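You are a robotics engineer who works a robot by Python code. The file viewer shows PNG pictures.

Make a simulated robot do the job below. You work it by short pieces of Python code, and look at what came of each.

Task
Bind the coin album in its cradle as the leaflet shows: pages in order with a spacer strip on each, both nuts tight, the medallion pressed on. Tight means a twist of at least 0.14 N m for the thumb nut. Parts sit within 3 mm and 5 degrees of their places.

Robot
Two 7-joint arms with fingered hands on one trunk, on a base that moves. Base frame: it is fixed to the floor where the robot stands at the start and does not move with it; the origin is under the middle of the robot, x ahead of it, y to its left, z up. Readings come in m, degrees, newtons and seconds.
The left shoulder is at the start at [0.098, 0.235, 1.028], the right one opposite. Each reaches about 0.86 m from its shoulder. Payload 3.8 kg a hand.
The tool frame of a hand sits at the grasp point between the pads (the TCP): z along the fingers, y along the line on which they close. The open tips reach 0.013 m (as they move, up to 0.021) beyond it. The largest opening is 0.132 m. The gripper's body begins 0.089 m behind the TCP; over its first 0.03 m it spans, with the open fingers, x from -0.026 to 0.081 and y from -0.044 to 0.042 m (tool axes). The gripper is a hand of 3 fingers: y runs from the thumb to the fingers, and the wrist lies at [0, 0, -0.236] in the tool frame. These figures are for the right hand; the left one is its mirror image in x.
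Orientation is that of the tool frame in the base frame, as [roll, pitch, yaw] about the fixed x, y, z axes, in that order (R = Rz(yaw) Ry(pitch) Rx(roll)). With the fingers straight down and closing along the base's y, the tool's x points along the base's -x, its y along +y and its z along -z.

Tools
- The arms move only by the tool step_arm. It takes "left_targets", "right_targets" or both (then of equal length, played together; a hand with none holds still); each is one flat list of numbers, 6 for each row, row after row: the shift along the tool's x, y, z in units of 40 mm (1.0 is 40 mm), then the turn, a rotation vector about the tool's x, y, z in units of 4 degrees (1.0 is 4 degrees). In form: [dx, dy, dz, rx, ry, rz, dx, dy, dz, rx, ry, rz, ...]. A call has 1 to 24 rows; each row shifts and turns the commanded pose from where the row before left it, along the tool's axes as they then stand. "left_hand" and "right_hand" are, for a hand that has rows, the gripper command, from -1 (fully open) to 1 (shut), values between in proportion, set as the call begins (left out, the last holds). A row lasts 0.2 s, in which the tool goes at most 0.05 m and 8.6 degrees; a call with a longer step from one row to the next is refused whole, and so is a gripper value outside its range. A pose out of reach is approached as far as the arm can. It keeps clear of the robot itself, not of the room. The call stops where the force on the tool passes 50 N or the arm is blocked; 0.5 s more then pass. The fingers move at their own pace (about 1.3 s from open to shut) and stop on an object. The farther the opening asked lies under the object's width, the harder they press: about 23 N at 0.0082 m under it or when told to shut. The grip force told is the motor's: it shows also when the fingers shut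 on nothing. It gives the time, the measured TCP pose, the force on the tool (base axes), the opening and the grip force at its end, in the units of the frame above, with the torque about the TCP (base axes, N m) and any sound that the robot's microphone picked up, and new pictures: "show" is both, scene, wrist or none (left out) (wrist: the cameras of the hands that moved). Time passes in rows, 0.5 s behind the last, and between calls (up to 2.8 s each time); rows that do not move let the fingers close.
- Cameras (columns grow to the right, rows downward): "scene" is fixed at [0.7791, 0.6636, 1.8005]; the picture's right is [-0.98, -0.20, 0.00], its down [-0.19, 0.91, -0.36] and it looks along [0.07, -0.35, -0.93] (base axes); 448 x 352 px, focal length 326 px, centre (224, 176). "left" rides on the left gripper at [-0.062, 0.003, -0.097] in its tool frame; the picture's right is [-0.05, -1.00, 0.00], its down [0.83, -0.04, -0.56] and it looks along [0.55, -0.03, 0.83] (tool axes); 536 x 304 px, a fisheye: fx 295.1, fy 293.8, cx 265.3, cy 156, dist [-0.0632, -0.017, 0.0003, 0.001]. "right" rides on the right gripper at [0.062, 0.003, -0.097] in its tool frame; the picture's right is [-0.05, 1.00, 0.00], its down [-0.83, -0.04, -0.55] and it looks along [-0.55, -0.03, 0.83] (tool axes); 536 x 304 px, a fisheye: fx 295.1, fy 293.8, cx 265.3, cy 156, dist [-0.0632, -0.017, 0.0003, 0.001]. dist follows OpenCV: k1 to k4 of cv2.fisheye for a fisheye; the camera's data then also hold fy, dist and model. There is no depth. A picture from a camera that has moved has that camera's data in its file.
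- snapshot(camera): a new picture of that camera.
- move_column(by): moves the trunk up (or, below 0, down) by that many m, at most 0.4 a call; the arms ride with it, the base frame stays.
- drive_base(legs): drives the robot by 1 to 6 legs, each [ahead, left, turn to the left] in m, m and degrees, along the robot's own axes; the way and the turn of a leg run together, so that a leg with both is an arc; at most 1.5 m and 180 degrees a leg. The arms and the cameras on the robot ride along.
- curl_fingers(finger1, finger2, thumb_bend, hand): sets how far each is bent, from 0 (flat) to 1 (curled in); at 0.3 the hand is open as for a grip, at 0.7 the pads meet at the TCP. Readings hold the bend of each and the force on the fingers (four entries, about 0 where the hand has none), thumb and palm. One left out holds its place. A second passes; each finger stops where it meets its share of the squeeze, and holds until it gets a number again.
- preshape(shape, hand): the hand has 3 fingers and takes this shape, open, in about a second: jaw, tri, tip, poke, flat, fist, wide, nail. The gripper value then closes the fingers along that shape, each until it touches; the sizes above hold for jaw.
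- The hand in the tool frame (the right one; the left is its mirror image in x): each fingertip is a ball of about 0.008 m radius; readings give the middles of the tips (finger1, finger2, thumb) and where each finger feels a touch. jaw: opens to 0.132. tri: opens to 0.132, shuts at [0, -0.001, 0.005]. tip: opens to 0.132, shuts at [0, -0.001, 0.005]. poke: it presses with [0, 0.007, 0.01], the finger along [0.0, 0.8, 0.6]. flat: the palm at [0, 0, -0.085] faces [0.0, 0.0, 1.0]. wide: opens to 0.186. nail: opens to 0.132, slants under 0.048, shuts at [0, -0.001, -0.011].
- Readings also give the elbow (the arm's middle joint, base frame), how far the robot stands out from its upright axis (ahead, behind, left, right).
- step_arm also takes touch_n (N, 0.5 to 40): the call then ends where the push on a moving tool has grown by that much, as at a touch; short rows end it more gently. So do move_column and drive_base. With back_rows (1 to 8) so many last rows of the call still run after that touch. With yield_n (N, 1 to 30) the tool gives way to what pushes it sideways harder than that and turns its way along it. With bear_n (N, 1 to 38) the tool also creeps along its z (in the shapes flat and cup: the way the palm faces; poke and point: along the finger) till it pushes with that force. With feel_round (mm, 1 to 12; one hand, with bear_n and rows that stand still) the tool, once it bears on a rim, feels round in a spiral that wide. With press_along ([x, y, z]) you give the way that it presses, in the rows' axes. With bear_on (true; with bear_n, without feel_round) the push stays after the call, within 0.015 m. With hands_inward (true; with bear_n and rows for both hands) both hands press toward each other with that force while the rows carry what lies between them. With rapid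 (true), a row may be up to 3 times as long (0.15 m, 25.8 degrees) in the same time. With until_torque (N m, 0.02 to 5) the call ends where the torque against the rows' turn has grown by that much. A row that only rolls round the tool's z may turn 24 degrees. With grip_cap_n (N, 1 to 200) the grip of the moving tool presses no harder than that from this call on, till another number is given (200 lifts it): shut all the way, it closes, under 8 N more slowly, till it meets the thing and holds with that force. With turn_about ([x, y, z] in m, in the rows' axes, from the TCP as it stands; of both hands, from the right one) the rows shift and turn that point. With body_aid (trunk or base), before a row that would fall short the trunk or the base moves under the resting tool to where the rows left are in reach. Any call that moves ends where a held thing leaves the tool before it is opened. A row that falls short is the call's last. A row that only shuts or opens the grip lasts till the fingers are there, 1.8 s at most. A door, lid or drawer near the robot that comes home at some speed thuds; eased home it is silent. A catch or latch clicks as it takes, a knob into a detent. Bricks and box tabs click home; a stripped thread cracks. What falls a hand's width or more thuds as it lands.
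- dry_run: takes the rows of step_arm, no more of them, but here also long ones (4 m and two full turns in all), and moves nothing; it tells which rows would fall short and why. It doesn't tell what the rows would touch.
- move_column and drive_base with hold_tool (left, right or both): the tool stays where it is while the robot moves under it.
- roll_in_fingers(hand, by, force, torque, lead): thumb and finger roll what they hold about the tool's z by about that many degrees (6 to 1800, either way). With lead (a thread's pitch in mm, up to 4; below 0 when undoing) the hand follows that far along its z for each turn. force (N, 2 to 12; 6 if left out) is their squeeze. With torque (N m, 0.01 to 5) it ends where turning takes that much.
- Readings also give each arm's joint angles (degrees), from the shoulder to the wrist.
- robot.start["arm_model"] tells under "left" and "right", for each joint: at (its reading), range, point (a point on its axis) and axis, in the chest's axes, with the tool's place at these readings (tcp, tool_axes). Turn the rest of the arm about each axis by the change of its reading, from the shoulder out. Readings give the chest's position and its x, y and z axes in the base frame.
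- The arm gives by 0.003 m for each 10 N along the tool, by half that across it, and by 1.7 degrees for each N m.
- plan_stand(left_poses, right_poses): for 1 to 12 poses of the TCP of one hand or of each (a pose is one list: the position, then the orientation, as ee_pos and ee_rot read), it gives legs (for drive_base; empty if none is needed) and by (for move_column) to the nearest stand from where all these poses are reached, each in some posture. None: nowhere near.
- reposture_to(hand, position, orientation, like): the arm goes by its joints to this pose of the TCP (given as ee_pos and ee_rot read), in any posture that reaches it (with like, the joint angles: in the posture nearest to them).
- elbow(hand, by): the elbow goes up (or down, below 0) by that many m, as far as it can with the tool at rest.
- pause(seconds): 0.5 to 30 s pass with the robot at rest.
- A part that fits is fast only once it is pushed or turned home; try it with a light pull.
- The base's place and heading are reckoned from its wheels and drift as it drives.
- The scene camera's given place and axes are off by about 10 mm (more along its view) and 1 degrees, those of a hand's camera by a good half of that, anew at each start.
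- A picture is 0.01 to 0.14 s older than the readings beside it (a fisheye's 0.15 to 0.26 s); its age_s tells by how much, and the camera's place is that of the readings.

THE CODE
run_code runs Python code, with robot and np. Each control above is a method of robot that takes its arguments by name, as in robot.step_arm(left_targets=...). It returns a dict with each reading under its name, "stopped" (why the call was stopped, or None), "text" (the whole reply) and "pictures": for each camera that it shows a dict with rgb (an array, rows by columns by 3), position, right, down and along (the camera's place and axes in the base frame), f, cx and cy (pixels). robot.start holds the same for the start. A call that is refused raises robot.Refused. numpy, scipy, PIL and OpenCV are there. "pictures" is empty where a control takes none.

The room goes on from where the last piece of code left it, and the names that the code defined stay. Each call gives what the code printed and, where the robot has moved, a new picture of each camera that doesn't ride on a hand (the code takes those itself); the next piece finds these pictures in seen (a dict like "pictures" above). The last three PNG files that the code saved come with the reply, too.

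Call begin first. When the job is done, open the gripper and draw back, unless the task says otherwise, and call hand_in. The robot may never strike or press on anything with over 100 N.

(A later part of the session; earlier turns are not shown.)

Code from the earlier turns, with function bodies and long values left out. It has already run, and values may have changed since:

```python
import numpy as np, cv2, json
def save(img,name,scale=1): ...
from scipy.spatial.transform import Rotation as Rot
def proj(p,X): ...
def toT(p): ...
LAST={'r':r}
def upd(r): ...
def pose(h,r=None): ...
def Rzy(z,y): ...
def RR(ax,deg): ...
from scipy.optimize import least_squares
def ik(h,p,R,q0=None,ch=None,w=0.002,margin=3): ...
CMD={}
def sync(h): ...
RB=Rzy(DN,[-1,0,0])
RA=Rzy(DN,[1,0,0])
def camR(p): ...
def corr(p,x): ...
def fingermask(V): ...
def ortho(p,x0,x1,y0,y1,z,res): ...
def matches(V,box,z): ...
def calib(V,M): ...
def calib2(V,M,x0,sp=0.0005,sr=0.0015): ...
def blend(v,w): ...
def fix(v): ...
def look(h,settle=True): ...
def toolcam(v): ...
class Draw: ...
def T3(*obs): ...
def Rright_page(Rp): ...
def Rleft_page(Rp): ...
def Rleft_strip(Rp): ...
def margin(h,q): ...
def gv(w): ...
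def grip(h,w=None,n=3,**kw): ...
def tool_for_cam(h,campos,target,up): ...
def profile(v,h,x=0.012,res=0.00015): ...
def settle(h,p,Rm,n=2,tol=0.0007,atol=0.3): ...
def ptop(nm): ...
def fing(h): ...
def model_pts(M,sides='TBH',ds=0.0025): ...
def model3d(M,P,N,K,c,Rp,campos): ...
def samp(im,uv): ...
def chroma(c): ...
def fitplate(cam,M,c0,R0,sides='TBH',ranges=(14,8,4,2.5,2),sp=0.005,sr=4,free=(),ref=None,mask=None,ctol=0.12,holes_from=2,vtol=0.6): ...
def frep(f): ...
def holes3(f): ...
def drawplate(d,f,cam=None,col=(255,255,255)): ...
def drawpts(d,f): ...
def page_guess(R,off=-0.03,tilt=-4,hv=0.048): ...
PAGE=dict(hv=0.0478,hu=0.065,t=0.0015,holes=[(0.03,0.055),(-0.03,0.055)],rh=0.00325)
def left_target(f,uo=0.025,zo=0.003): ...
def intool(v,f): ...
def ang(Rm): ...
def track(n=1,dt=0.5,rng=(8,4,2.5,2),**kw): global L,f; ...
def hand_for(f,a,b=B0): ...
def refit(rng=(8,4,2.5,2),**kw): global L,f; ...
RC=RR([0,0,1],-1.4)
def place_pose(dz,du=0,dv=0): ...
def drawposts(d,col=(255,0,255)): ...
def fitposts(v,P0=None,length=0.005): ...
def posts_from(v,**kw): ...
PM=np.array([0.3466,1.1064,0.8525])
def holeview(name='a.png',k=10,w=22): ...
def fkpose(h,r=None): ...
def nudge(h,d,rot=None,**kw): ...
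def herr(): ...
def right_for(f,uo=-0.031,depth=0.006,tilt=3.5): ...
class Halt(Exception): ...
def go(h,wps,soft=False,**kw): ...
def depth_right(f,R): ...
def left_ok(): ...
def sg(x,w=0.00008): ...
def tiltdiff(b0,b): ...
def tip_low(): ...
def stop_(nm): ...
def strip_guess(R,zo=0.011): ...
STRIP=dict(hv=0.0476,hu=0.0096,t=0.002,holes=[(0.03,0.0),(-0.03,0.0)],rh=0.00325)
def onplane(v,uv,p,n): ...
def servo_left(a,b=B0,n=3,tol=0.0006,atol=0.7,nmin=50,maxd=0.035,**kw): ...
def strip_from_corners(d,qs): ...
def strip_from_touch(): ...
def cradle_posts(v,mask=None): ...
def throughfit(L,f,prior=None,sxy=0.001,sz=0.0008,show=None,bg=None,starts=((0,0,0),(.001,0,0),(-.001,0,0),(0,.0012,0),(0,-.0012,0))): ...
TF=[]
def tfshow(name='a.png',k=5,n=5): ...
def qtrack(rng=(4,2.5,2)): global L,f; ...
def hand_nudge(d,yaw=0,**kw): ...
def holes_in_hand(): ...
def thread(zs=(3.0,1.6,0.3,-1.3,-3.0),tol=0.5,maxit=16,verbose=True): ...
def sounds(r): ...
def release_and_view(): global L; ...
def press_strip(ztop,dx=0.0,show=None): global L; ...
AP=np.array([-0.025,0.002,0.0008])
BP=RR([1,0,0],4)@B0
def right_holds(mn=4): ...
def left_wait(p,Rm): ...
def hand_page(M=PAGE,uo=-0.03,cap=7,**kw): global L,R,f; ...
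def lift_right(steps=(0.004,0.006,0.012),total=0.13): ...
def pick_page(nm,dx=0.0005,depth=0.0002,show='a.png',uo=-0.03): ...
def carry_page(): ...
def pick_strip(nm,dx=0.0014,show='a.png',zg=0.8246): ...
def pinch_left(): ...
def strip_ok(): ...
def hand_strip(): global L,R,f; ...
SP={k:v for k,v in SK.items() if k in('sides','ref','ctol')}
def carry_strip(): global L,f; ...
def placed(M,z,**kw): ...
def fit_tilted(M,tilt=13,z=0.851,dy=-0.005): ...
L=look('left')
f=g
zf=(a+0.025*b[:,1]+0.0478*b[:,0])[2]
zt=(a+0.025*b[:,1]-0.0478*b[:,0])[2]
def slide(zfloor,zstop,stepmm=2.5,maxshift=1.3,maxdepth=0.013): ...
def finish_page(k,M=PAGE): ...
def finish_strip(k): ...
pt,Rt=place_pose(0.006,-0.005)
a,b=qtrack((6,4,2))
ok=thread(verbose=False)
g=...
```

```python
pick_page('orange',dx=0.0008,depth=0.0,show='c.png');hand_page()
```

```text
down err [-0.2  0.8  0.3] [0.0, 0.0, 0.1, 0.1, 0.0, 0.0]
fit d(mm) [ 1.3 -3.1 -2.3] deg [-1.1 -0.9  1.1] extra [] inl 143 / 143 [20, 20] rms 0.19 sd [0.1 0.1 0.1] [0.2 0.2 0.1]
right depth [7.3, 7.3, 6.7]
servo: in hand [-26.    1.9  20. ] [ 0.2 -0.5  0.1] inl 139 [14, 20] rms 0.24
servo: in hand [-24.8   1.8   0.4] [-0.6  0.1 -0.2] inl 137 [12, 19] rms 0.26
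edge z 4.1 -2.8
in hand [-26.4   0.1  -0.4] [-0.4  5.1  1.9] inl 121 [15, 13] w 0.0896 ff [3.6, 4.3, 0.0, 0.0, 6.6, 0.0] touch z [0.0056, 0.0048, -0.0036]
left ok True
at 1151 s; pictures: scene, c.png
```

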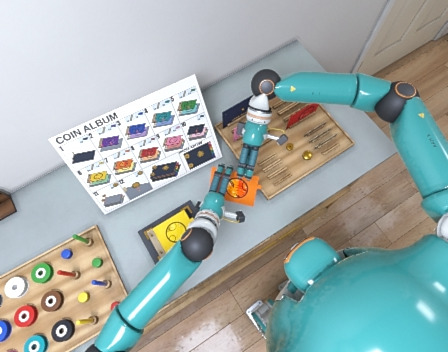

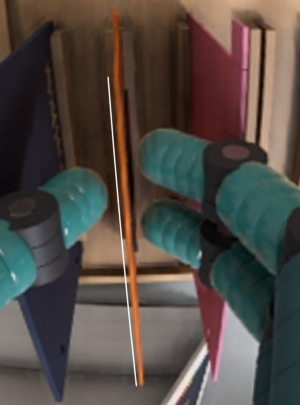

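```python
carry_page();ok=thread(verbose=False);tfshow(k=3,n=4)
if ok: g=finish_page(6)
```

```text
in hand [-26.4  -0.4  -0.6] [-0.5  5.3  1.8] inl 134 [17, 20] w 0.0896 ff [3.0, 3.8, 0.1, 0.0, 6.9, 0.1] touch z [0.0045, 0.0057, -0.0039]
pose error [-0.0028 -0.0002 -0.0011] 0.6067903978410438
over posts [-26.5  -0.4  -0.3] [0.4 5.6 1.8] 144 [-1.1 -5.1  5.7]
3 e [ 0.1 -0.6 -0.6] dy 0.1 shift [-1.3 -1.1] c183
4 e [-0.9 -0.5 -3.3] dy -0.5 shift [-0.6 -0.5] c137
e [-0.4  0.7 -6.4] shift [0.4 0.2] n132
e [ 0.5 -0.8 -7.7] shift [-1.8 -2.7] n128
sounds []
placed: holes [[-0.1, 0.5], [-0.1, 0.4]] z [0.8293 0.8292] z if on posts [0.83   0.8298] rot [-0.3 -0.1  0. ] inl 137 / 139
expected z 0.8300
at 1180 s; pictures: scene, a.png, b.png
```

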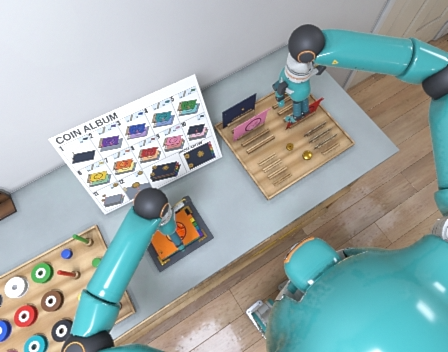

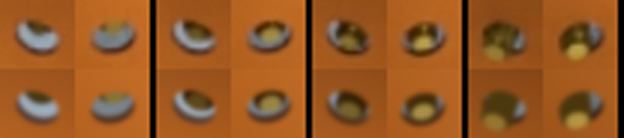

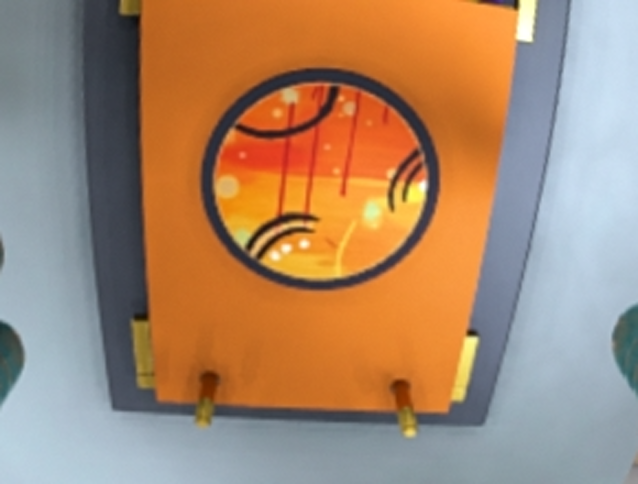

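```python
pick_strip('R3',dx=0.001,show=None);hand_strip()
carry_strip();ok=thread(verbose=False);TF.clear()
if ok: g=finish_strip(6)
```

```text
down err [ 0.4 -0.2 -0.2] [0.0, 0.0, 0.0, 0.1, 0.0, 0.0]
right w 0.0 gf 3.5 ff [2.3, 3.4, 0.0, 0.0, 2.9, 0.1] tips [[0.0125, 0.0076, 0.005], [-0.0118, 0.0081, 0.0053], [-0.0002, -0.0074, 0.0045]] F [-2.1  0.1  2.6]
right w 0.0 gf 3.4 ff [1.5, 1.8, 0.1, 0.0, 3.3, 0.0] tips [[0.0121, 0.0069, 0.0054], [-0.0112, 0.0068, 0.0048], [-0.0003, -0.0088, 0.0036]] F [0.2 0.2 0.3]
pose error [-0.0022 -0.002   0.0018] 0.1732554347692601
fit d(mm) [ 1.3 -1.2  1.1] deg [ 0.8 -1.9 -1. ] extra [] inl 78 / 89 [15, 11] rms 0.23 sd [0.1 0.1 0.2] [0.4 0.3 0.2]
in right [-1.3  0.2  7.9]
servo: in hand [ 7.1 -1.8 22.2] [-1.2  0.1  0.1] inl 77 [5, 18] rms 0.26
servo: in hand [ 5.2 -1.4  8.3] [-0.5  0.2 -0.1] inl 75 [2, 17] rms 0.32
servo: in hand [ 5.9 -1.3  0.6] [-0.2 -0.3  0. ] inl 66 [0, 18] rms 0.27
edge z 2.8 -1.7
pinch 1 [0.36, 0.43, 0.39] [0.0, 1.9, 0.0, 0.0, 4.0, 0.0] [None, [0.011, 0.0477, 0.0028], [0.0009, -0.048, 0.0005]]
strip ok True
alone [0.0, 2.8, 0.0, 0.1, 2.8, 0.0] [None, [0.0107, 0.0489, 0.0022], [0.0008, -0.0469, 0.0014]]
in hand [6.5 1.1 0.6] [ 0.3 -0.9  6. ] 109
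over posts [6.3 1.5 0.4] [2.5 0.4 7.1] 102 [-0.9 -4.3  4.6]
3 e [ 0.4  0.  -0.5] dy 0.2 shift [0.1 0.2] c111
4 e [-0.4  0.5 -3.5] dy 0.2 shift [-0.1 -0. ] c246
e [ 1.4  1.1 -4.8] shift [-1.  -0.8] n98
e [ 1.5  0.5 -6.1] shift [-2.7 -1.5] n98
sounds []
pose error [-0.0027  0.0019  0.0002] 0.2999999999999968
placed: holes [[0.6, 1.3], [0.6, 1.1]] z [0.8302 0.831 ] z if on posts [0.832  0.8326] rot [-1.   0.8  0.1] inl 81 / 84
expected z 0.8319
at 1250 s; pictures: scene, b.png
```

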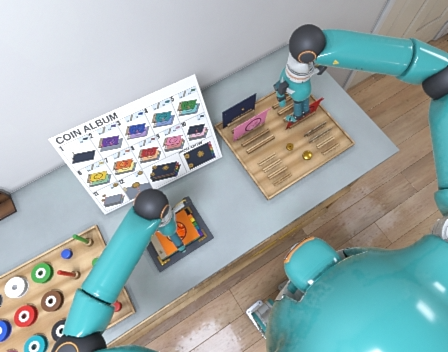

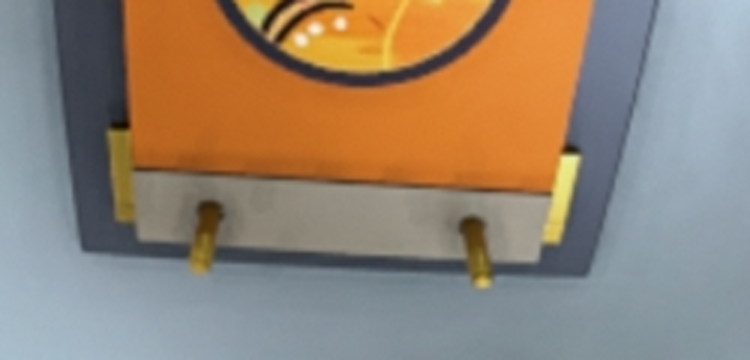

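```python
pick_page('red',depth=0.001,show=None);hand_page()
carry_page();ok=thread(verbose=False);TF.clear()
if ok: g=finish_page(7)
```

```text
down err [-0.2  0.2 -0.5] [0.0, 0.0, 0.0, 0.0, 0.0, 0.0]
fit d(mm) [ 3.4 -2.   1.7] deg [0.2 0.9 1. ] extra [] inl 143 / 144 [20, 20] rms 0.25 sd [0.1 0.1 0.1] [0.2 0.2 0.1]
right depth [9.5, 8.5, 9.4]
servo: in hand [-25.3   1.4  19.5] [-0.1  0.2 -0.2] inl 141 [16, 18] rms 0.23
servo: in hand [-24.5   1.3   1. ] [ 0.   0.1 -0.2] inl 148 [19, 19] rms 0.30
edge z 4.5 -2.4
in hand [-25.9  -0.2   0.5] [0.1 4.8 1.7] inl 133 [18, 19] w 0.0897 ff [3.6, 4.5, 0.0, 0.0, 6.7, 0.1] touch z [0.0049, 0.0058, -0.0032]
left ok True
in hand [-26.   -0.7   0.7] [0.7 4.8 1.5] inl 132 [18, 19] w 0.0891 ff [3.1, 4.0, 0.0, 0.0, 7.2, 0.0] touch z [0.005, 0.0049, -0.0026]
pose error [ 0.0007  0.0032 -0.0025] 0.30011623122819087
over posts [-26.1  -0.7   1. ] [1.5 4.9 1.5] 141 [-1.5 -5.   5.3]
3 e [-0.   0.1 -1.8] dy 0.2 shift [ 0.  -0.1] c151
4 e [ 0.   0.1 -3.6] dy -0.0 shift [-0.  -0.1] c160
e [ 0.6  0.6 -6.9] shift [ 0. -0.] n134
e [-0.1 -0.  -2.6] shift [-4.5 -6.3] n128
Traceback (most recent call last):
  File "code113", line 4, in <module>
    if ok: g=finish_page(7)
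             ~~~~~~~~~~~^^^
  File "code108", line 16, in finish_page
    if herr()[:,2].max()>-0.003: raise Halt('not engaged')
                                 ^^^^^^^^^^^^^^^^^^^^^^^^^
Halt: not engaged
at 1310 s; pictures: scene
```

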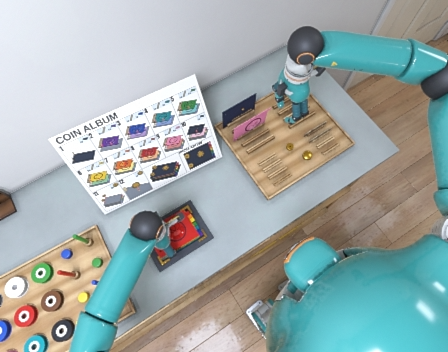

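```python
track(1);E,x,sd,c=throughfit(L,f);print((E*1000).round(1),c,(herr()*1000).round(1),np.degrees(Rot.from_matrix(RC.T@f['R']).as_rotvec()).round(1));tfshow(k=8)
Draw(L,None,1.4).save('b.png')
```

```text
in hand [-26.   -1.1   2.9] [9.3 6.8 1.3] inl 128 [14, 16] w 0.0832 ff [3.3, 3.4, 0.1, 0.1, 6.8, 0.1] touch z [0.0053, 0.0035, -0.0052]
[[ 0.1 -0.4 -3.4]
 [ 0.1 -0.4 -1.7]] 227.75674955920078 [[-0.3 -0.6 -3.2]
 [-0.2 -0.7 -1.5]] [8.  1.6 0. ]
at 1310 s; pictures: scene, a.png, b.png
```

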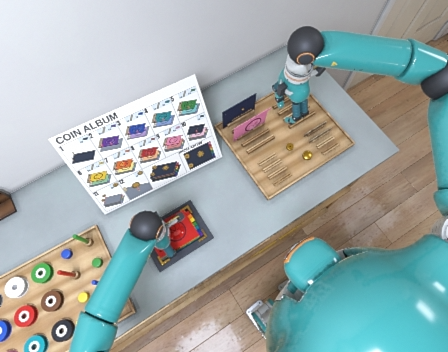

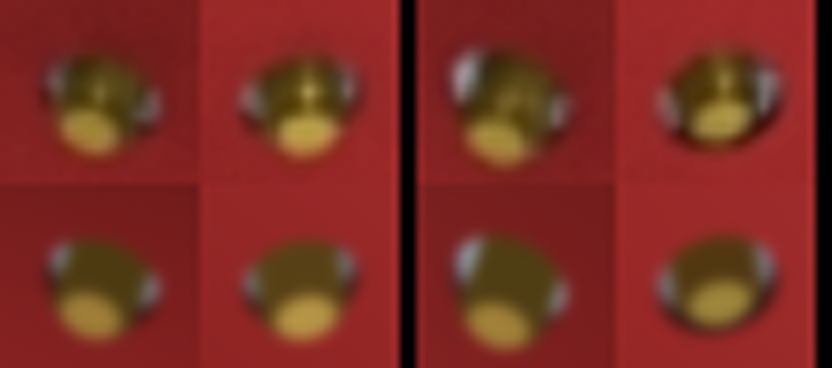

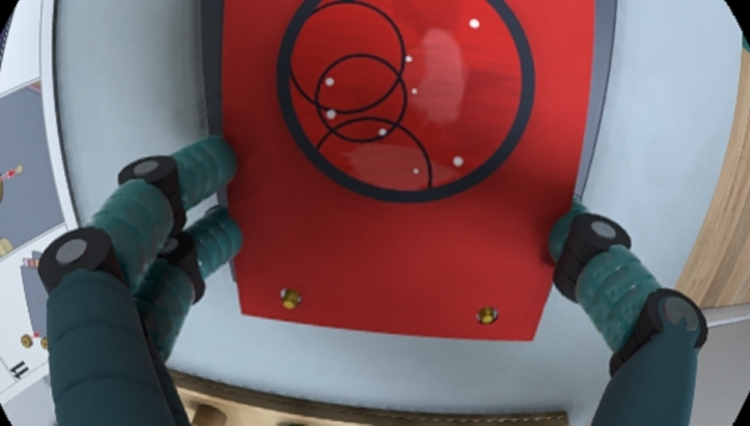

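```python
CMD['left']=L['tool']
for i in range(3):
    nudge('left',[0,0.0002,-0.0018],step=0.001);qtrack((10,6,3,2));print((herr()*1000).round(1).tolist(),f['n'],LAST['r']['left_width'])
    if herr()[:,2].max()<-0.005 or f['n']<80: break
assert f['n']>80 and herr()[:,2].max()<-0.003
release_and_view();g=placed(PAGE,0.8335,sides='TBHE');Draw(L,(130,0,420,220),2.2).save('b.png')
```

```text
[[1.8, 0.7, -13.0], [1.9, 1.3, -10.6]] 36 0.0647
Traceback (most recent call last):
  File "code115", line 6, in <module>
    assert f['n']>80 and herr()[:,2].max()<-0.003
           ^^^^^^^^^^^^^^^^^^^^^^^^^^^^^^^^^^^^^^
AssertionError
at 1312 s; pictures: scene
```

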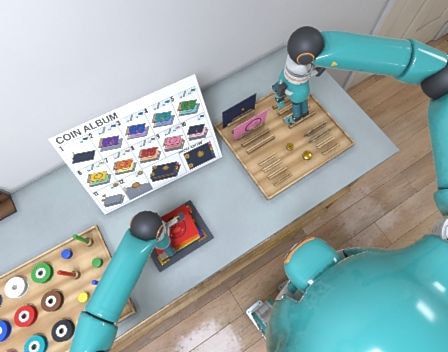

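```python
L=look('left');fing('left');print(LAST['r'].get('left_touch'));d=Draw(L,None,2);drawposts(d);d.save('a.png')
```

```text
left w 0.0561 gf 7.1 ff [0.0, 0.1, 0.0, 0.1, 0.1, 0.0] tips [[-0.0119, 0.0332, 0.0037], [0.0122, 0.0306, 0.0049], [-0.0001, -0.0395, 0.0039]] F [5.4 1.1 5.7]
None
at 1315 s; pictures: scene, a.png
```

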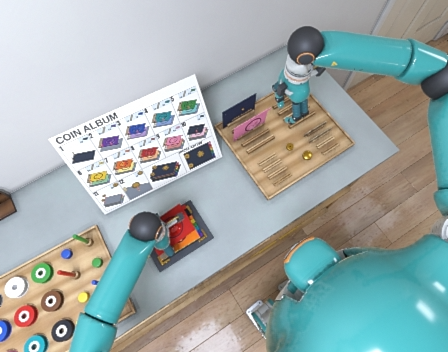

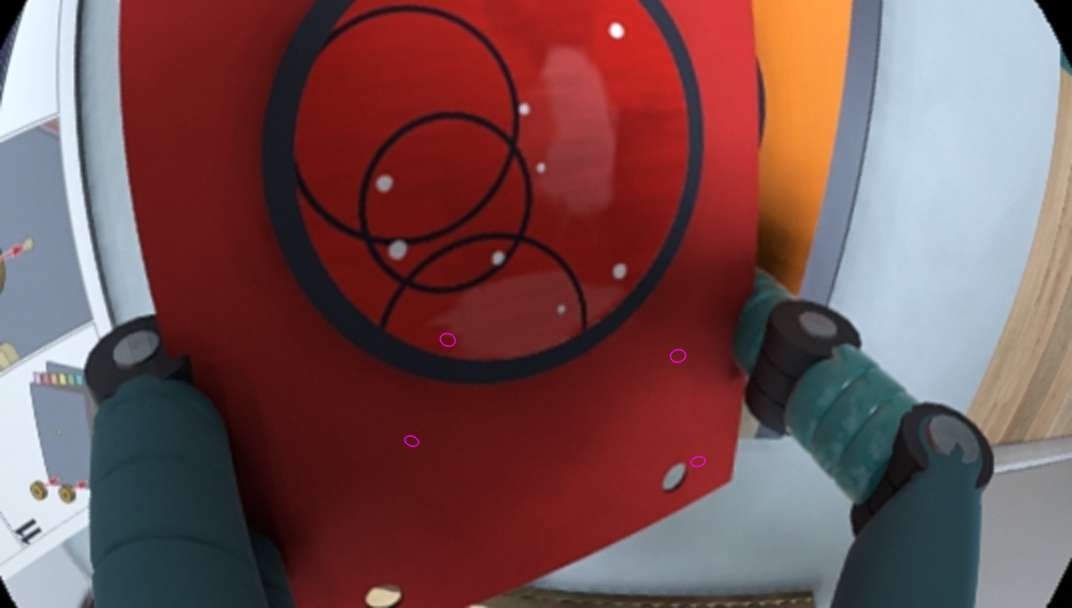

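```python
RVIEW=(np.array([0.33,0.86,0.90]),RR([1,0,0],35)@RB)
go('right',[([0.33,0.74,1.0],RR([1,0,0],20)@RB),RVIEW],step=0.025,grip=-1);R=look('right');fing('left');print(toT(LAST['r']['left_mean force']),LAST['r']['left_bend'],pose('left')[0])
save(R['rgb'],'a.png',2.5)
```

```text
pose error [ 0.0026 -0.0006 -0.0023] 0.44590258021414325
left w 0.0557 gf 6.8 ff [3.4, 2.9, 0.0, 0.0, 8.9, 0.1] tips [[-0.0121, 0.0319, 0.0047], [0.0113, 0.0304, 0.004], [-0.0002, -0.0399, 0.0041]] F [ 0.9 -0.5  5.4]
[ 1.2832 -0.3777  4.15  ] [0.56, 0.57, 0.51] [0.3486 1.077  0.8436]
at 1321 s; pictures: scene, a.png
```

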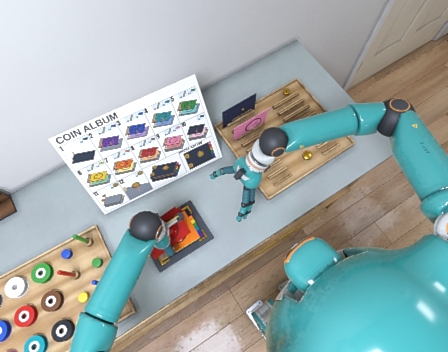

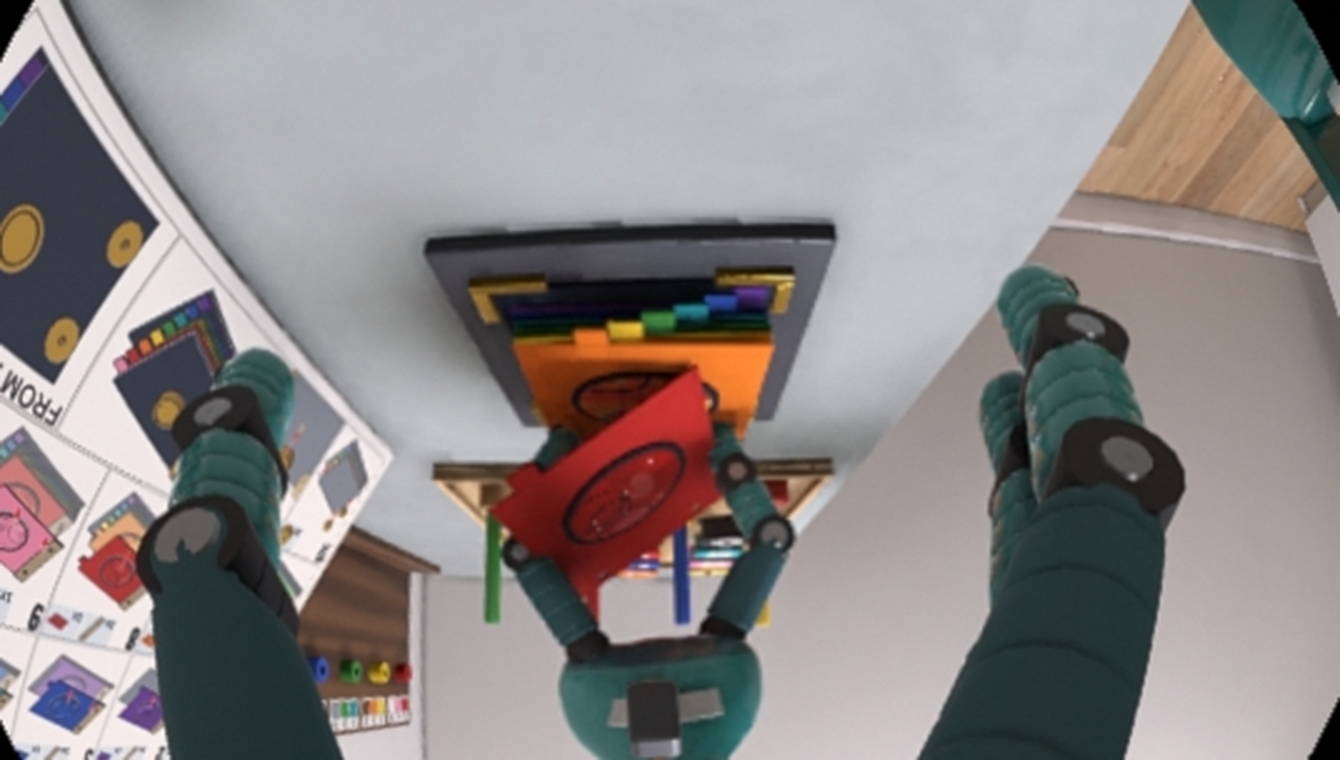

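```python
CMD['left']=pose('left')
for dz in(0.003,0.005,0.012):
    r=nudge('left',[0,0,dz],step=0.002);upd(robot.pause(seconds=0.5));fing('left');print(LAST['r'].get('left_touch'))
R=look('right');L=look('left',False)
save(np.vstack([L['rgb'],R['rgb']]),'a.png',1.8)
```

```text
left w 0.0537 gf 7.2 ff [5.0, 3.6, 0.0, 0.1, 13.8, 0.1] tips [[-0.0118, 0.0312, 0.0044], [0.012, 0.0286, 0.0034], [-0.0003, -0.0389, 0.0041]] F [ 0.4 -0.1  1.1]
[[-0.0122, 0.0472, -0.0492], [0.0109, 0.0431, -0.0542], [-0.0016, -0.0396, 0.0029]]
left w 0.0527 gf 7.2 ff [4.5, 3.3, 0.0, 0.0, 14.8, 0.0] tips [[-0.0121, 0.0297, 0.0046], [0.012, 0.0286, 0.0034], [-0.0002, -0.038, 0.0038]] F [ 0.5 -0.3  1.7]
[[-0.0116, 0.0463, -0.0487], [0.011, 0.043, -0.0532], [-0.0002, -0.0405, 0.0059]]
left w 0.036 gf 7.1 ff [3.4, 0.8, 0.1, 0.1, 5.0, 0.2] tips [[-0.0119, 0.0218, 0.005], [0.0118, 0.0198, 0.0047], [-0.0003, -0.0291, 0.0045]] F [-1.6 -0.2  2.3]
[[-0.0122, 0.0414, -0.0494], [0.0109, 0.0361, -0.0551], [0.0049, -0.0307, 0.0117]]
at 1327 s; pictures: scene, a.png
```

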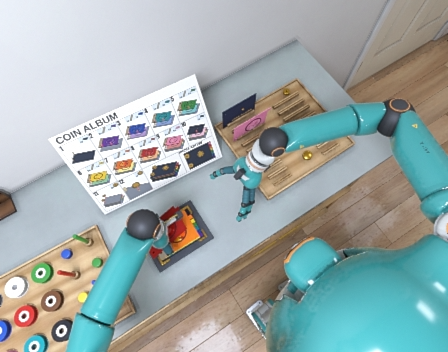

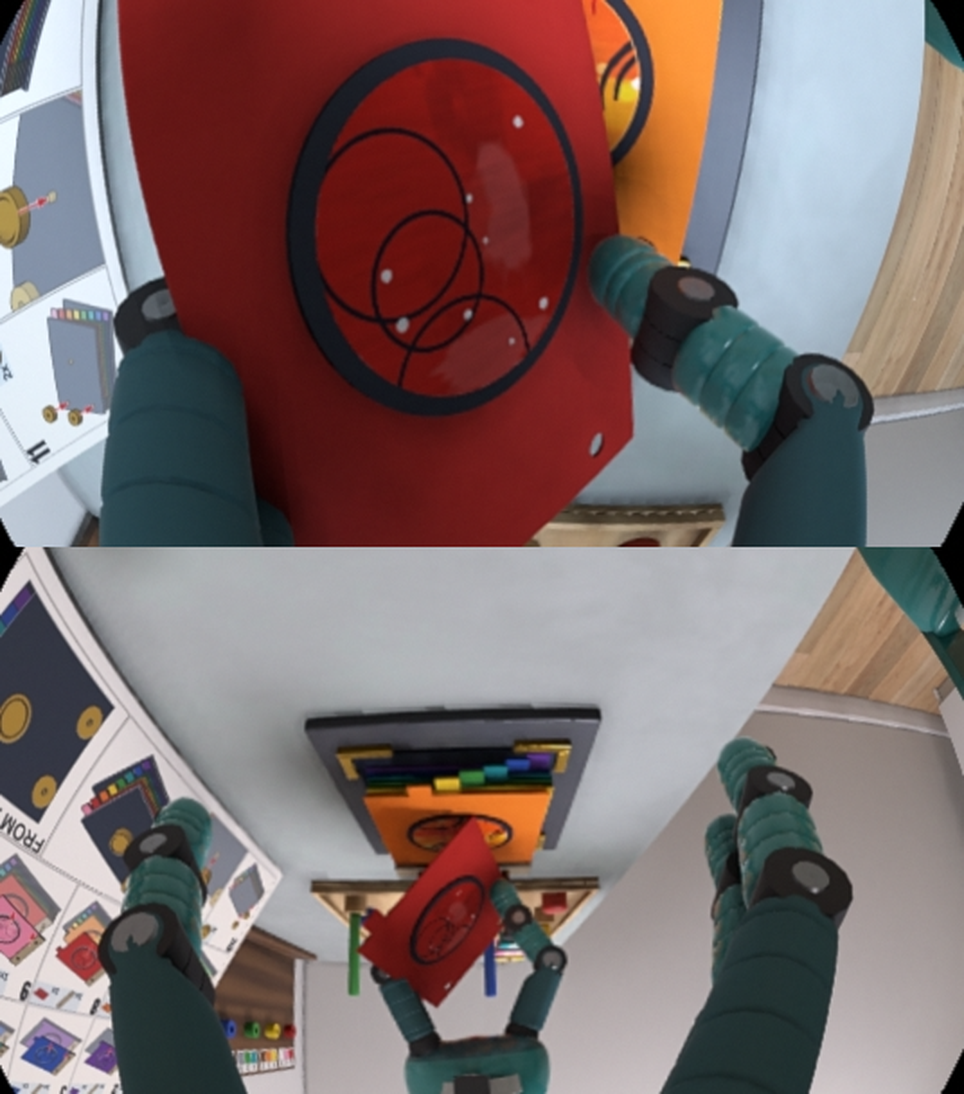

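```python
upd(robot.pause(seconds=1.0));fing('left');print(LAST['r'].get('left_touch'),toT(LAST['r']['left_mean force']))
R=look('right');L=look('left',False)
dR=Draw(R,(180,110,340,280),5);dR.save('a.png');dL=Draw(L,None,1.8);dL.save('b.png')
```

```text
left w 0.0242 gf 7.1 ff [1.4, 0.1, 0.0, 0.0, 1.9, 0.0] tips [[-0.0117, 0.0164, 0.0038], [0.0122, 0.0135, 0.0041], [0.0003, -0.0202, 0.0026]] F [-0.4  1.3  1.4]
[[-0.012, 0.0348, -0.0482], None, [0.0004, -0.0131, 0.0066]] [-1.2863 -0.0819  1.32  ]
at 1329 s; pictures: scene, a.png, b.png
```

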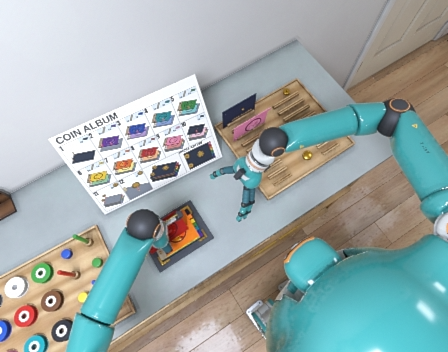

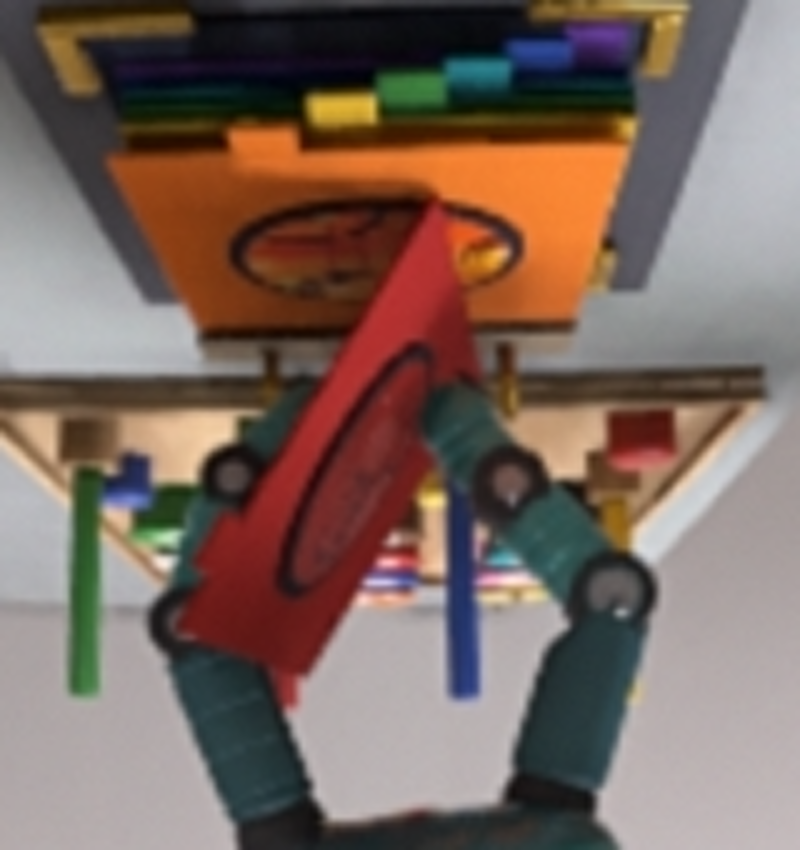

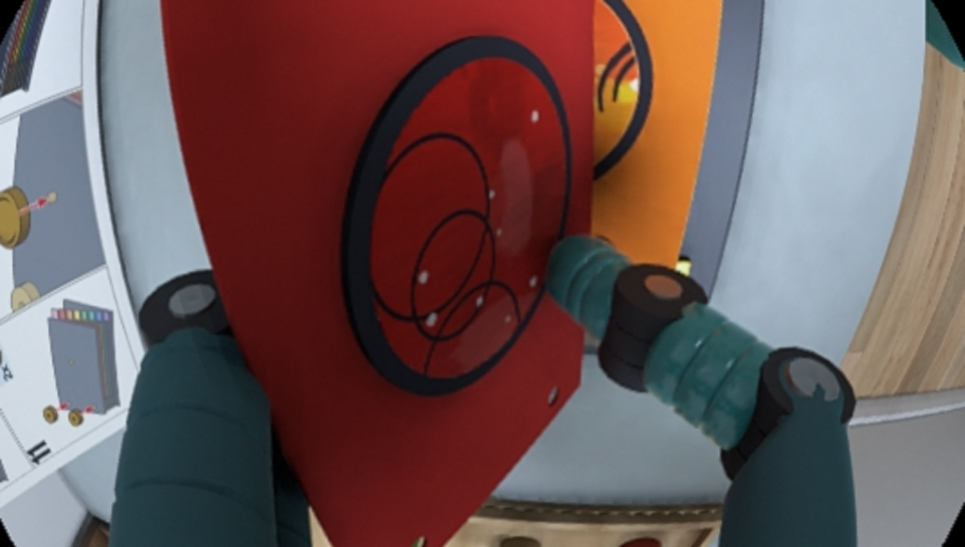

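```python
for i in range(6):
    r=upd(robot.pause(seconds=1.0));print(r['left_width'],r['left_finger forces'],r.get('left_touch'),toT(r['left_mean force']).round(1))
    if np.linalg.norm(r['left_mean force'])>8: break
R=look('right');L=look('left',False)
dR=Draw(R,(180,110,340,280),5);dR.save('a.png');dL=Draw(L,None,1.5);dL.save('b.png')
```

```text
0.0121 [0.5, 0.2, 0.0, 0.1, 1.1, 0.0] [[-0.0126, 0.0269, -0.0595], None, [-0.0006, -0.0047, 0.005]] [-0.8  0.   1.7]
0.009 [1.4, 0.9, 0.1, 0.0, 3.0, 0.0] [[-0.0117, 0.0026, 0.0013], [0.0113, 0.0004, 0.0011], [0.0006, -0.0044, 0.0044]] [-0.3 -0.2  1.4]
0.0089 [1.6, 0.9, 0.0, 0.0, 3.2, 0.0] [[-0.0123, 0.0022, 0.0005], [0.0113, -0.0003, 0.0008], [0.0008, -0.0039, 0.0051]] [-0.5 -0.1  1.2]
0.0089 [1.4, 1.2, 0.1, 0.0, 3.4, 0.1] [[-0.0113, 0.0017, 0.0012], [0.0114, 0.0009, 0.0009], [0.0005, -0.0049, 0.005]] [-0.3  0.   1.4]
0.0089 [1.5, 1.3, 0.0, 0.0, 3.5, 0.1] [[-0.0113, 0.0024, 0.0007], [0.0113, 0.0003, 0.0008], [0.0007, -0.005, 0.0058]] [-0.2 -0.2  1.5]
0.0089 [1.4, 1.3, 0.0, 0.0, 3.3, 0.0] [[-0.0115, 0.0022, 0.0009], [0.0112, 0.0006, 0.0012], [0.0011, -0.0056, 0.006]] [-0.3 -0.2  1.5]
at 1335 s; pictures: scene, a.png, b.png
```

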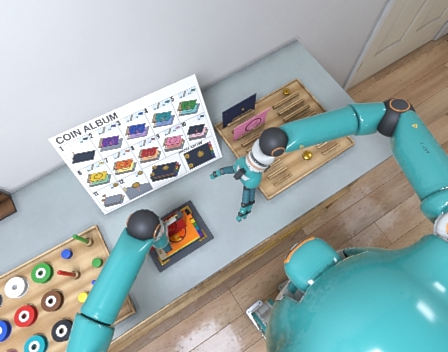

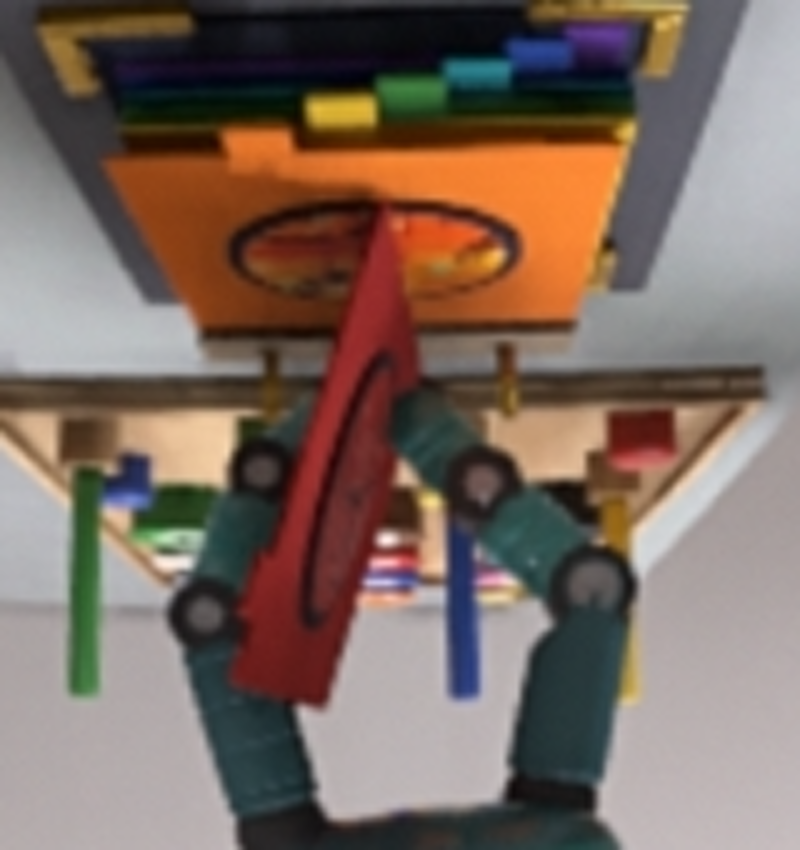

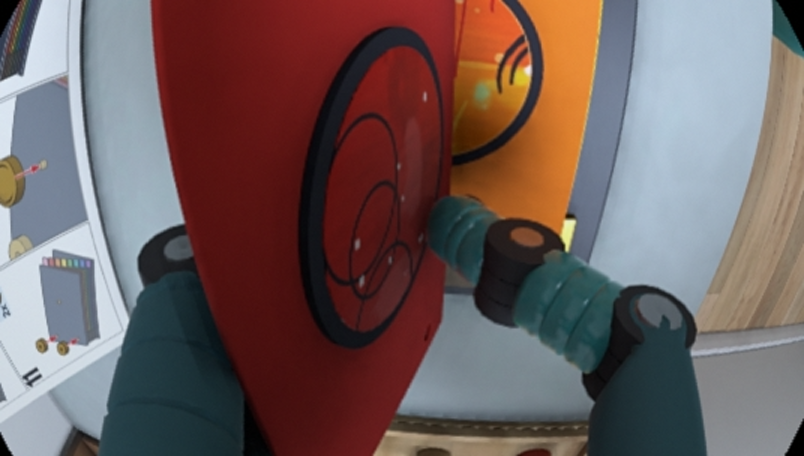

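```python
r=grip('left',None,n=5,grip_cap_n=15);upd(robot.pause(seconds=0.5));fing('left');print(LAST['r'].get('left_touch'),toT(LAST['r']['left_mean force']).round(1))
ff=LAST['r']['left_finger forces'];assert min(ff[0],ff[1],ff[4])>2.5
CMD['left']=pose('left')
for dz in(0.004,0.008,0.018):
    r=nudge('left',[0,0,dz],step=0.002);upd(robot.pause(seconds=0.5));print(LAST['r']['left_finger forces'],LAST['r'].get('left_touch'))
R=look('right');L=look('left',False)
dR=Draw(R,(180,110,340,304),4.5);dR.save('a.png');dL=Draw(L,None,1.5);dL.save('b.png')
```

```text
left w 0.0066 gf 14.4 ff [5.4, 5.0, 0.0, 0.0, 11.4, 0.1] tips [[-0.0117, 0.0063, 0.0046], [0.012, 0.0062, 0.0037], [0.0001, -0.0102, 0.0015]] F [-0.5 -0.6  1.6]
[[-0.0109, 0.002, 0.0023], [0.0103, 0.0, 0.0019], [-0.0004, -0.0036, 0.0034]] [-0.5  0.4  1.2]
[5.2, 5.7, 0.0, 0.0, 11.1, 0.0] [[-0.0128, 0.001, 0.0031], [0.011, 0.0, 0.0039], [-0.0001, -0.0045, 0.0037]]
[5.3, 5.6, 0.0, 0.0, 11.0, 0.1] [[-0.0115, 0.0005, 0.0033], [0.0114, -0.0002, 0.004], [0.0007, -0.0043, 0.0027]]
[5.3, 5.7, 0.0, 0.0, 11.1, 0.1] [[-0.0117, 0.0011, 0.0033], [0.0118, 0.0003, 0.0027], [-0.0004, -0.0041, 0.0042]]
at 1344 s; pictures: scene, a.png, b.png
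```

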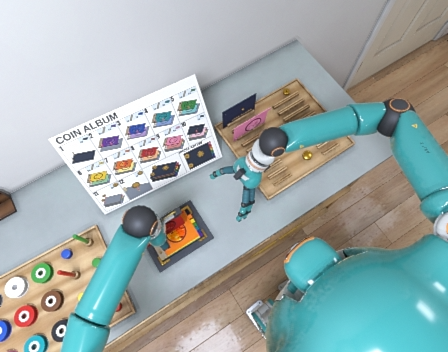

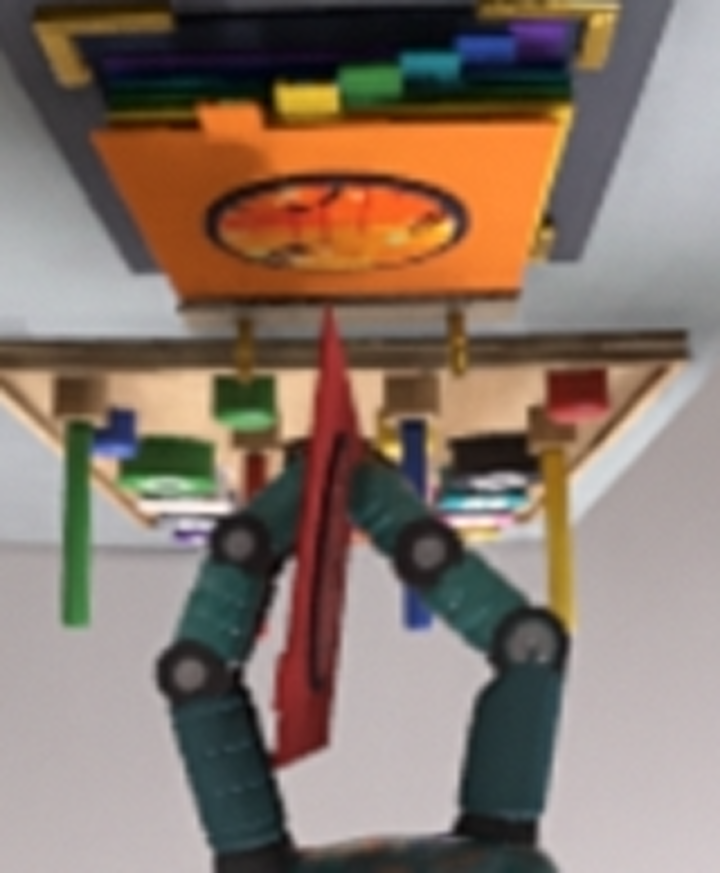

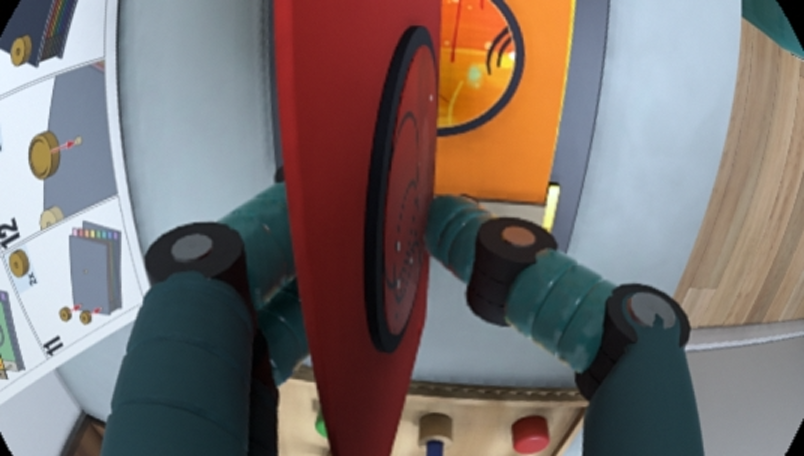

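```python
go('right',[([0.30,0.76,0.97],RR([1,0,0],35)@RB)],step=0.025)
Rl0=CMD['left'][1]
go('left',[([0.348,1.07,0.96],Rl0),([0.34,1.02,0.98],RR([0,0,1],50)@Rl0)],step=0.012,ang=3);print(LAST['r']['left_finger forces'],LAST['r'].get('left_touch'))
R=look('right');L=look('left',False)
P,Rm=L['tool'];uu=np.array([0.975,-0.02,-0.22]);vv=np.array([-0.22,0.17,-0.96]);vv-=uu*(vv@uu);vv/=np.linalg.norm(vv);uu/=np.linalg.norm(uu)
Rp=np.column_stack([vv,uu,np.cross(vv,uu)]);cc=np.array([0,-0.002,0.003])-0.025*uu+0.030*vv
f=dict(c=P+Rm@cc,R=Rm@Rp,M=PAGE);dR=Draw(R,None,2.2);drawplate(dR,f);dR.save('a.png')
```

```text
[5.4, 5.8, 0.1, 0.0, 11.2, 0.0] [[-0.0118, 0.0008, 0.0024], [0.011, 0.001, 0.0018], [0.0002, -0.0027, 0.0044]]
at 1351 s; pictures: scene, a.png
```

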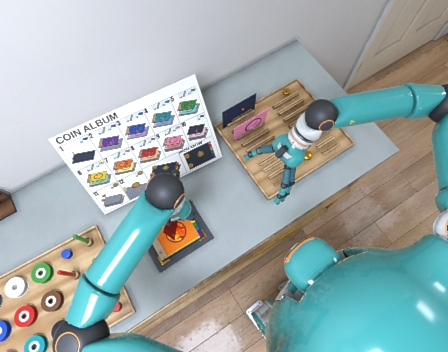

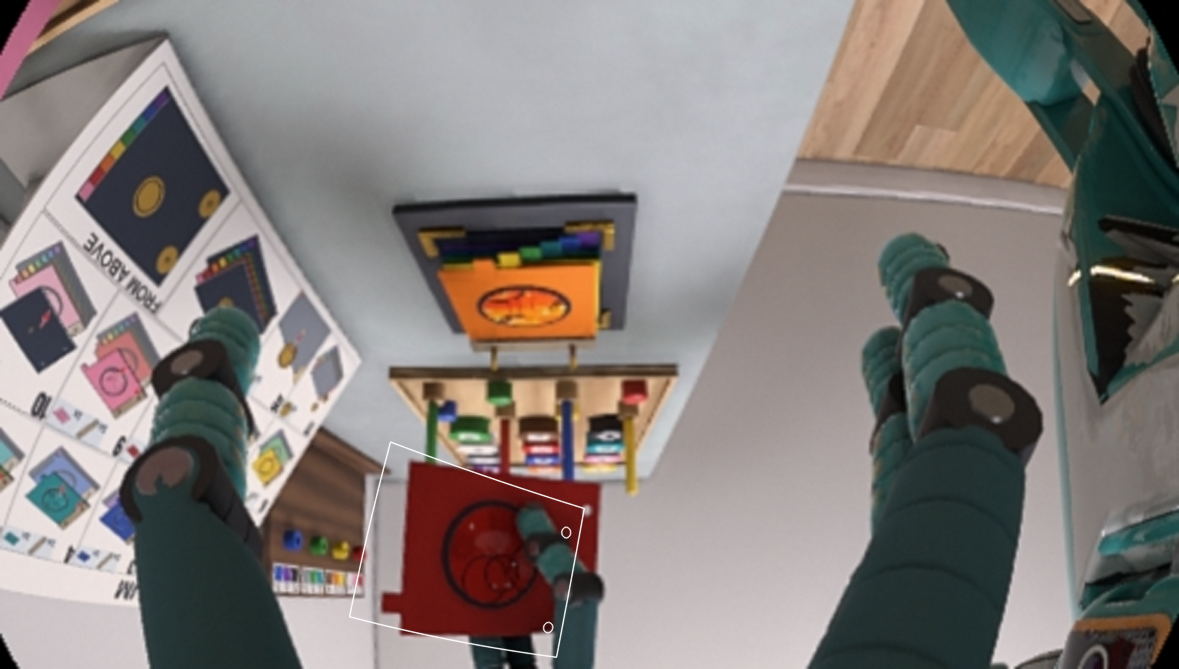

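```python
def pnp(cam,c0,R0,pts):
    def res(x):
        Rp=R0@Rot.from_rotvec(x[3:]).as_matrix();c=c0+x[:3]
        return np.r_[np.concatenate([proj(cam,c+a*Rp[:,0]+b*Rp[:,1])-uv for (a,b),uv in pts]),x[:3]/0.02,x[3:]/0.2]
    x=least_squares(res,np.zeros(6),x_scale=0.01).x;return c0+x[:3],R0@Rot.from_rotvec(x[3:]).as_matrix()
c0,R0=pnp(R,f['c'],f['R'],[((-.048,-.065),dR.inv(410,462)),((-.048,.065),dR.inv(600,485)),((.048,-.065),dR.inv(400,634)),((-.03,.055),dR.inv(587,510))])
f=fitplate(R,PAGE,c0,R0,sides='TBHE',ranges=(6,4,2.5,2));frep(f);inL=intool(L,f);print(inL)
dR=Draw(R,(150,180,310,304),4);drawplate(dR,f);drawpts(dR,f);dL=Draw(L,None,496/304);drawplate(dL,f);save(np.hstack([dR.im,dL.im]),'a.png')
def right_tab(c,Rp,s,lean=0):
    v,u,n=Rp.T;z=np.cos(np.radians(lean))*u-np.sin(np.radians(lean))*v
    return c+(-0.065+0.009)*u-0.004*v-0.004*z,Rzy(z,s*n)
qR=np.array(LAST['r']['right_joint angles']);qL=np.array(LAST['r']['left_joint angles'])
for s in(1,-1):
  for yaw,roll in((0,-30),(-20,-30),(0,-45)):
    Rl=RR([0,0,1],yaw)@RR([1,0,0],roll)@RA;pl=np.array([0.33,0.92,0.98]);c=pl+Rl@inL[0];Rp=Rl@inL[1]
    a=ik('right',*right_tab(c,Rp,s),qR);b=ik('left',pl,Rl,qL)
    print('take',s,yaw,roll,'u',Rp[:,1].round(2),a[0].round(0),round(a[2],1),b[0].round(0),round(b[2],1))
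  for tx,ty in((-35,0),(-35,-30),(-35,-50)):
    Rp=RR([1,0,0],tx)@RR([0,1,0],ty);c=np.array([0.33,0.88,0.97]);a=ik('right',*right_tab(c,Rp,s),qR);b=ik('left',*hand_for(dict(c=c,R=Rp),AP,BP),qL)
    print('give',s,tx,ty,a[0].round(0),round(a[2],1),b[0].round(0),round(b[2],1))
```

```text
fit d(mm) [-0.6 -1.6  2.6] deg [-1.2 -0.3  0. ] extra [] inl 162 / 166 [0, 20] rms 0.26 sd [0.1 0.2 0.3] [0.1 0.3 0.1]
(array([-0.0076,  0.0066, -0.0167]), array([[-0.0208,  0.9989, -0.041 ],
       [ 0.2084, -0.0358, -0.9774],
       [-0.9778, -0.0288, -0.2075]]))
take 1 0 -30 u [-0.04  0.88 -0.47] [ 65.  50. -51. 105. -68.  47.  61.] 0.0 [  62.   56.  -40.  111.  -87.   80. -118.] 0.0
take 1 -20 -30 u [ 0.27  0.84 -0.47] [  59.   53.  -49.  125. -111.   41.  110.] 0.0 [  66.   51.  -42.  101.  -79.   88. -141.] 0.0
take 1 0 -45 u [-0.04  0.73 -0.69] [ 79.  48. -57. 104. -76.  57.  77.] 0.0 [  52.   58.  -34.  111.  -79.   69. -129.] 0.0
give 1 -35 0 [ 75.  61. -66. 111. -64.  39. 139.] 0.0 [  58.   56.  -43.  115.  -92.   70. -116.] 0.0
give 1 -35 -30 [ 70.  59. -59. 111. -68.  44. 111.] 0.0 [  54.   61.  -53.  138. -141.   63.  -79.] 0.0
give 1 -35 -50 [ 67.  58. -56. 111. -70.  46.  92.] 0.0 [  34.   42.  -37.  141. -161.   77.  -93.] 8.4
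take -1 0 -30 u [-0.04  0.88 -0.47] [  63.   48.  -47.  105.  -71.   50. -117.] 0.0 [  62.   56.  -40.  111.  -87.   80. -118.] 0.0
take -1 -20 -30 u [ 0.27  0.84 -0.47] [  76.   61.  -70.  125. -115.   25.  -58.] 0.0 [  66.   51.  -42.  101.  -79.   88. -141.] 0.0
take -1 0 -45 u [-0.04  0.73 -0.69] [  77.   46.  -54.  104.  -78.   59. -103.] 0.0 [  52.   58.  -34.  111.  -79.   69. -129.] 0.0
give -1 -35 0 [ 61.  53. -46. 111. -77.  53. -34.] 0.0 [  58.   56.  -43.  115.  -92.   70. -116.] 0.0
give -1 -35 -30 [ 61.  53. -46. 111. -77.  53. -65.] 0.0 [  54.   61.  -53.  138. -141.   63.  -79.] 0.0
give -1 -35 -50 [ 61.  54. -47. 110. -76.  53. -85.] 0.0 [  34.   42.  -37.  141. -161.   77.  -93.] 8.4
at 1351 s; pictures: a.png
```

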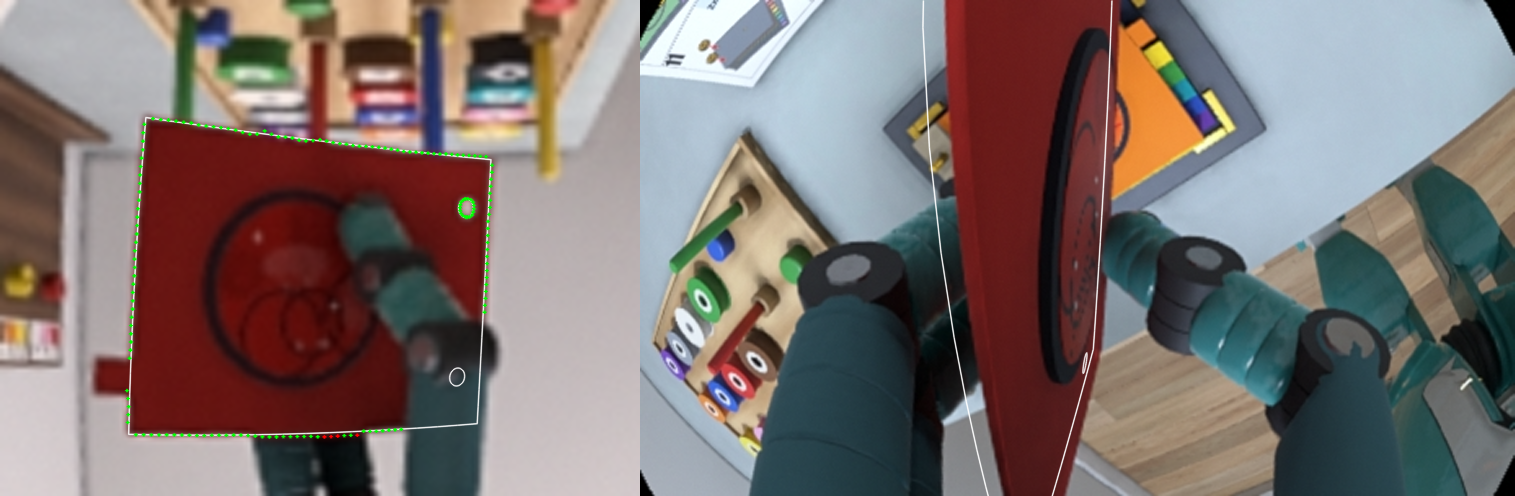

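```python
inL=(inL[0]+np.array([0,-0.0015,0]),inL[1])
Rl=RR([1,0,0],-30)@RA;pl=np.array([0.33,0.92,0.97])
go('right',[([0.32,0.68,1.03],RR([1,0,0],45)@RB)],step=0.025,grip=gv(0.03),grip_cap_n=200)
CMD['left']=L['tool'];go('left',[(pl,Rl)],step=0.012,ang=3);L=look('left');print(LAST['r']['left_finger forces'],LAST['r'].get('left_touch'))
P,Rm=L['tool'];f=dict(c=P+Rm@inL[0],R=Rm@inL[1],M=PAGE);pgr,Rg=right_tab(f['c'],f['R'],1)
go('right',[(pgr-0.09*Rg[:,2],Rg),(pgr-0.03*Rg[:,2],Rg)],step=0.02);R=look('right')
dR=Draw(R,None,1.8);drawplate(dR,f);dR.save('a.png')
```

```text
[5.6, 6.2, 0.0, 0.0, 11.8, 0.0] [[-0.0115, 0.0014, 0.0029], [0.0112, -0.0005, 0.0024], [0.0005, -0.0024, 0.0039]]
at 1360 s; pictures: scene, a.png
```

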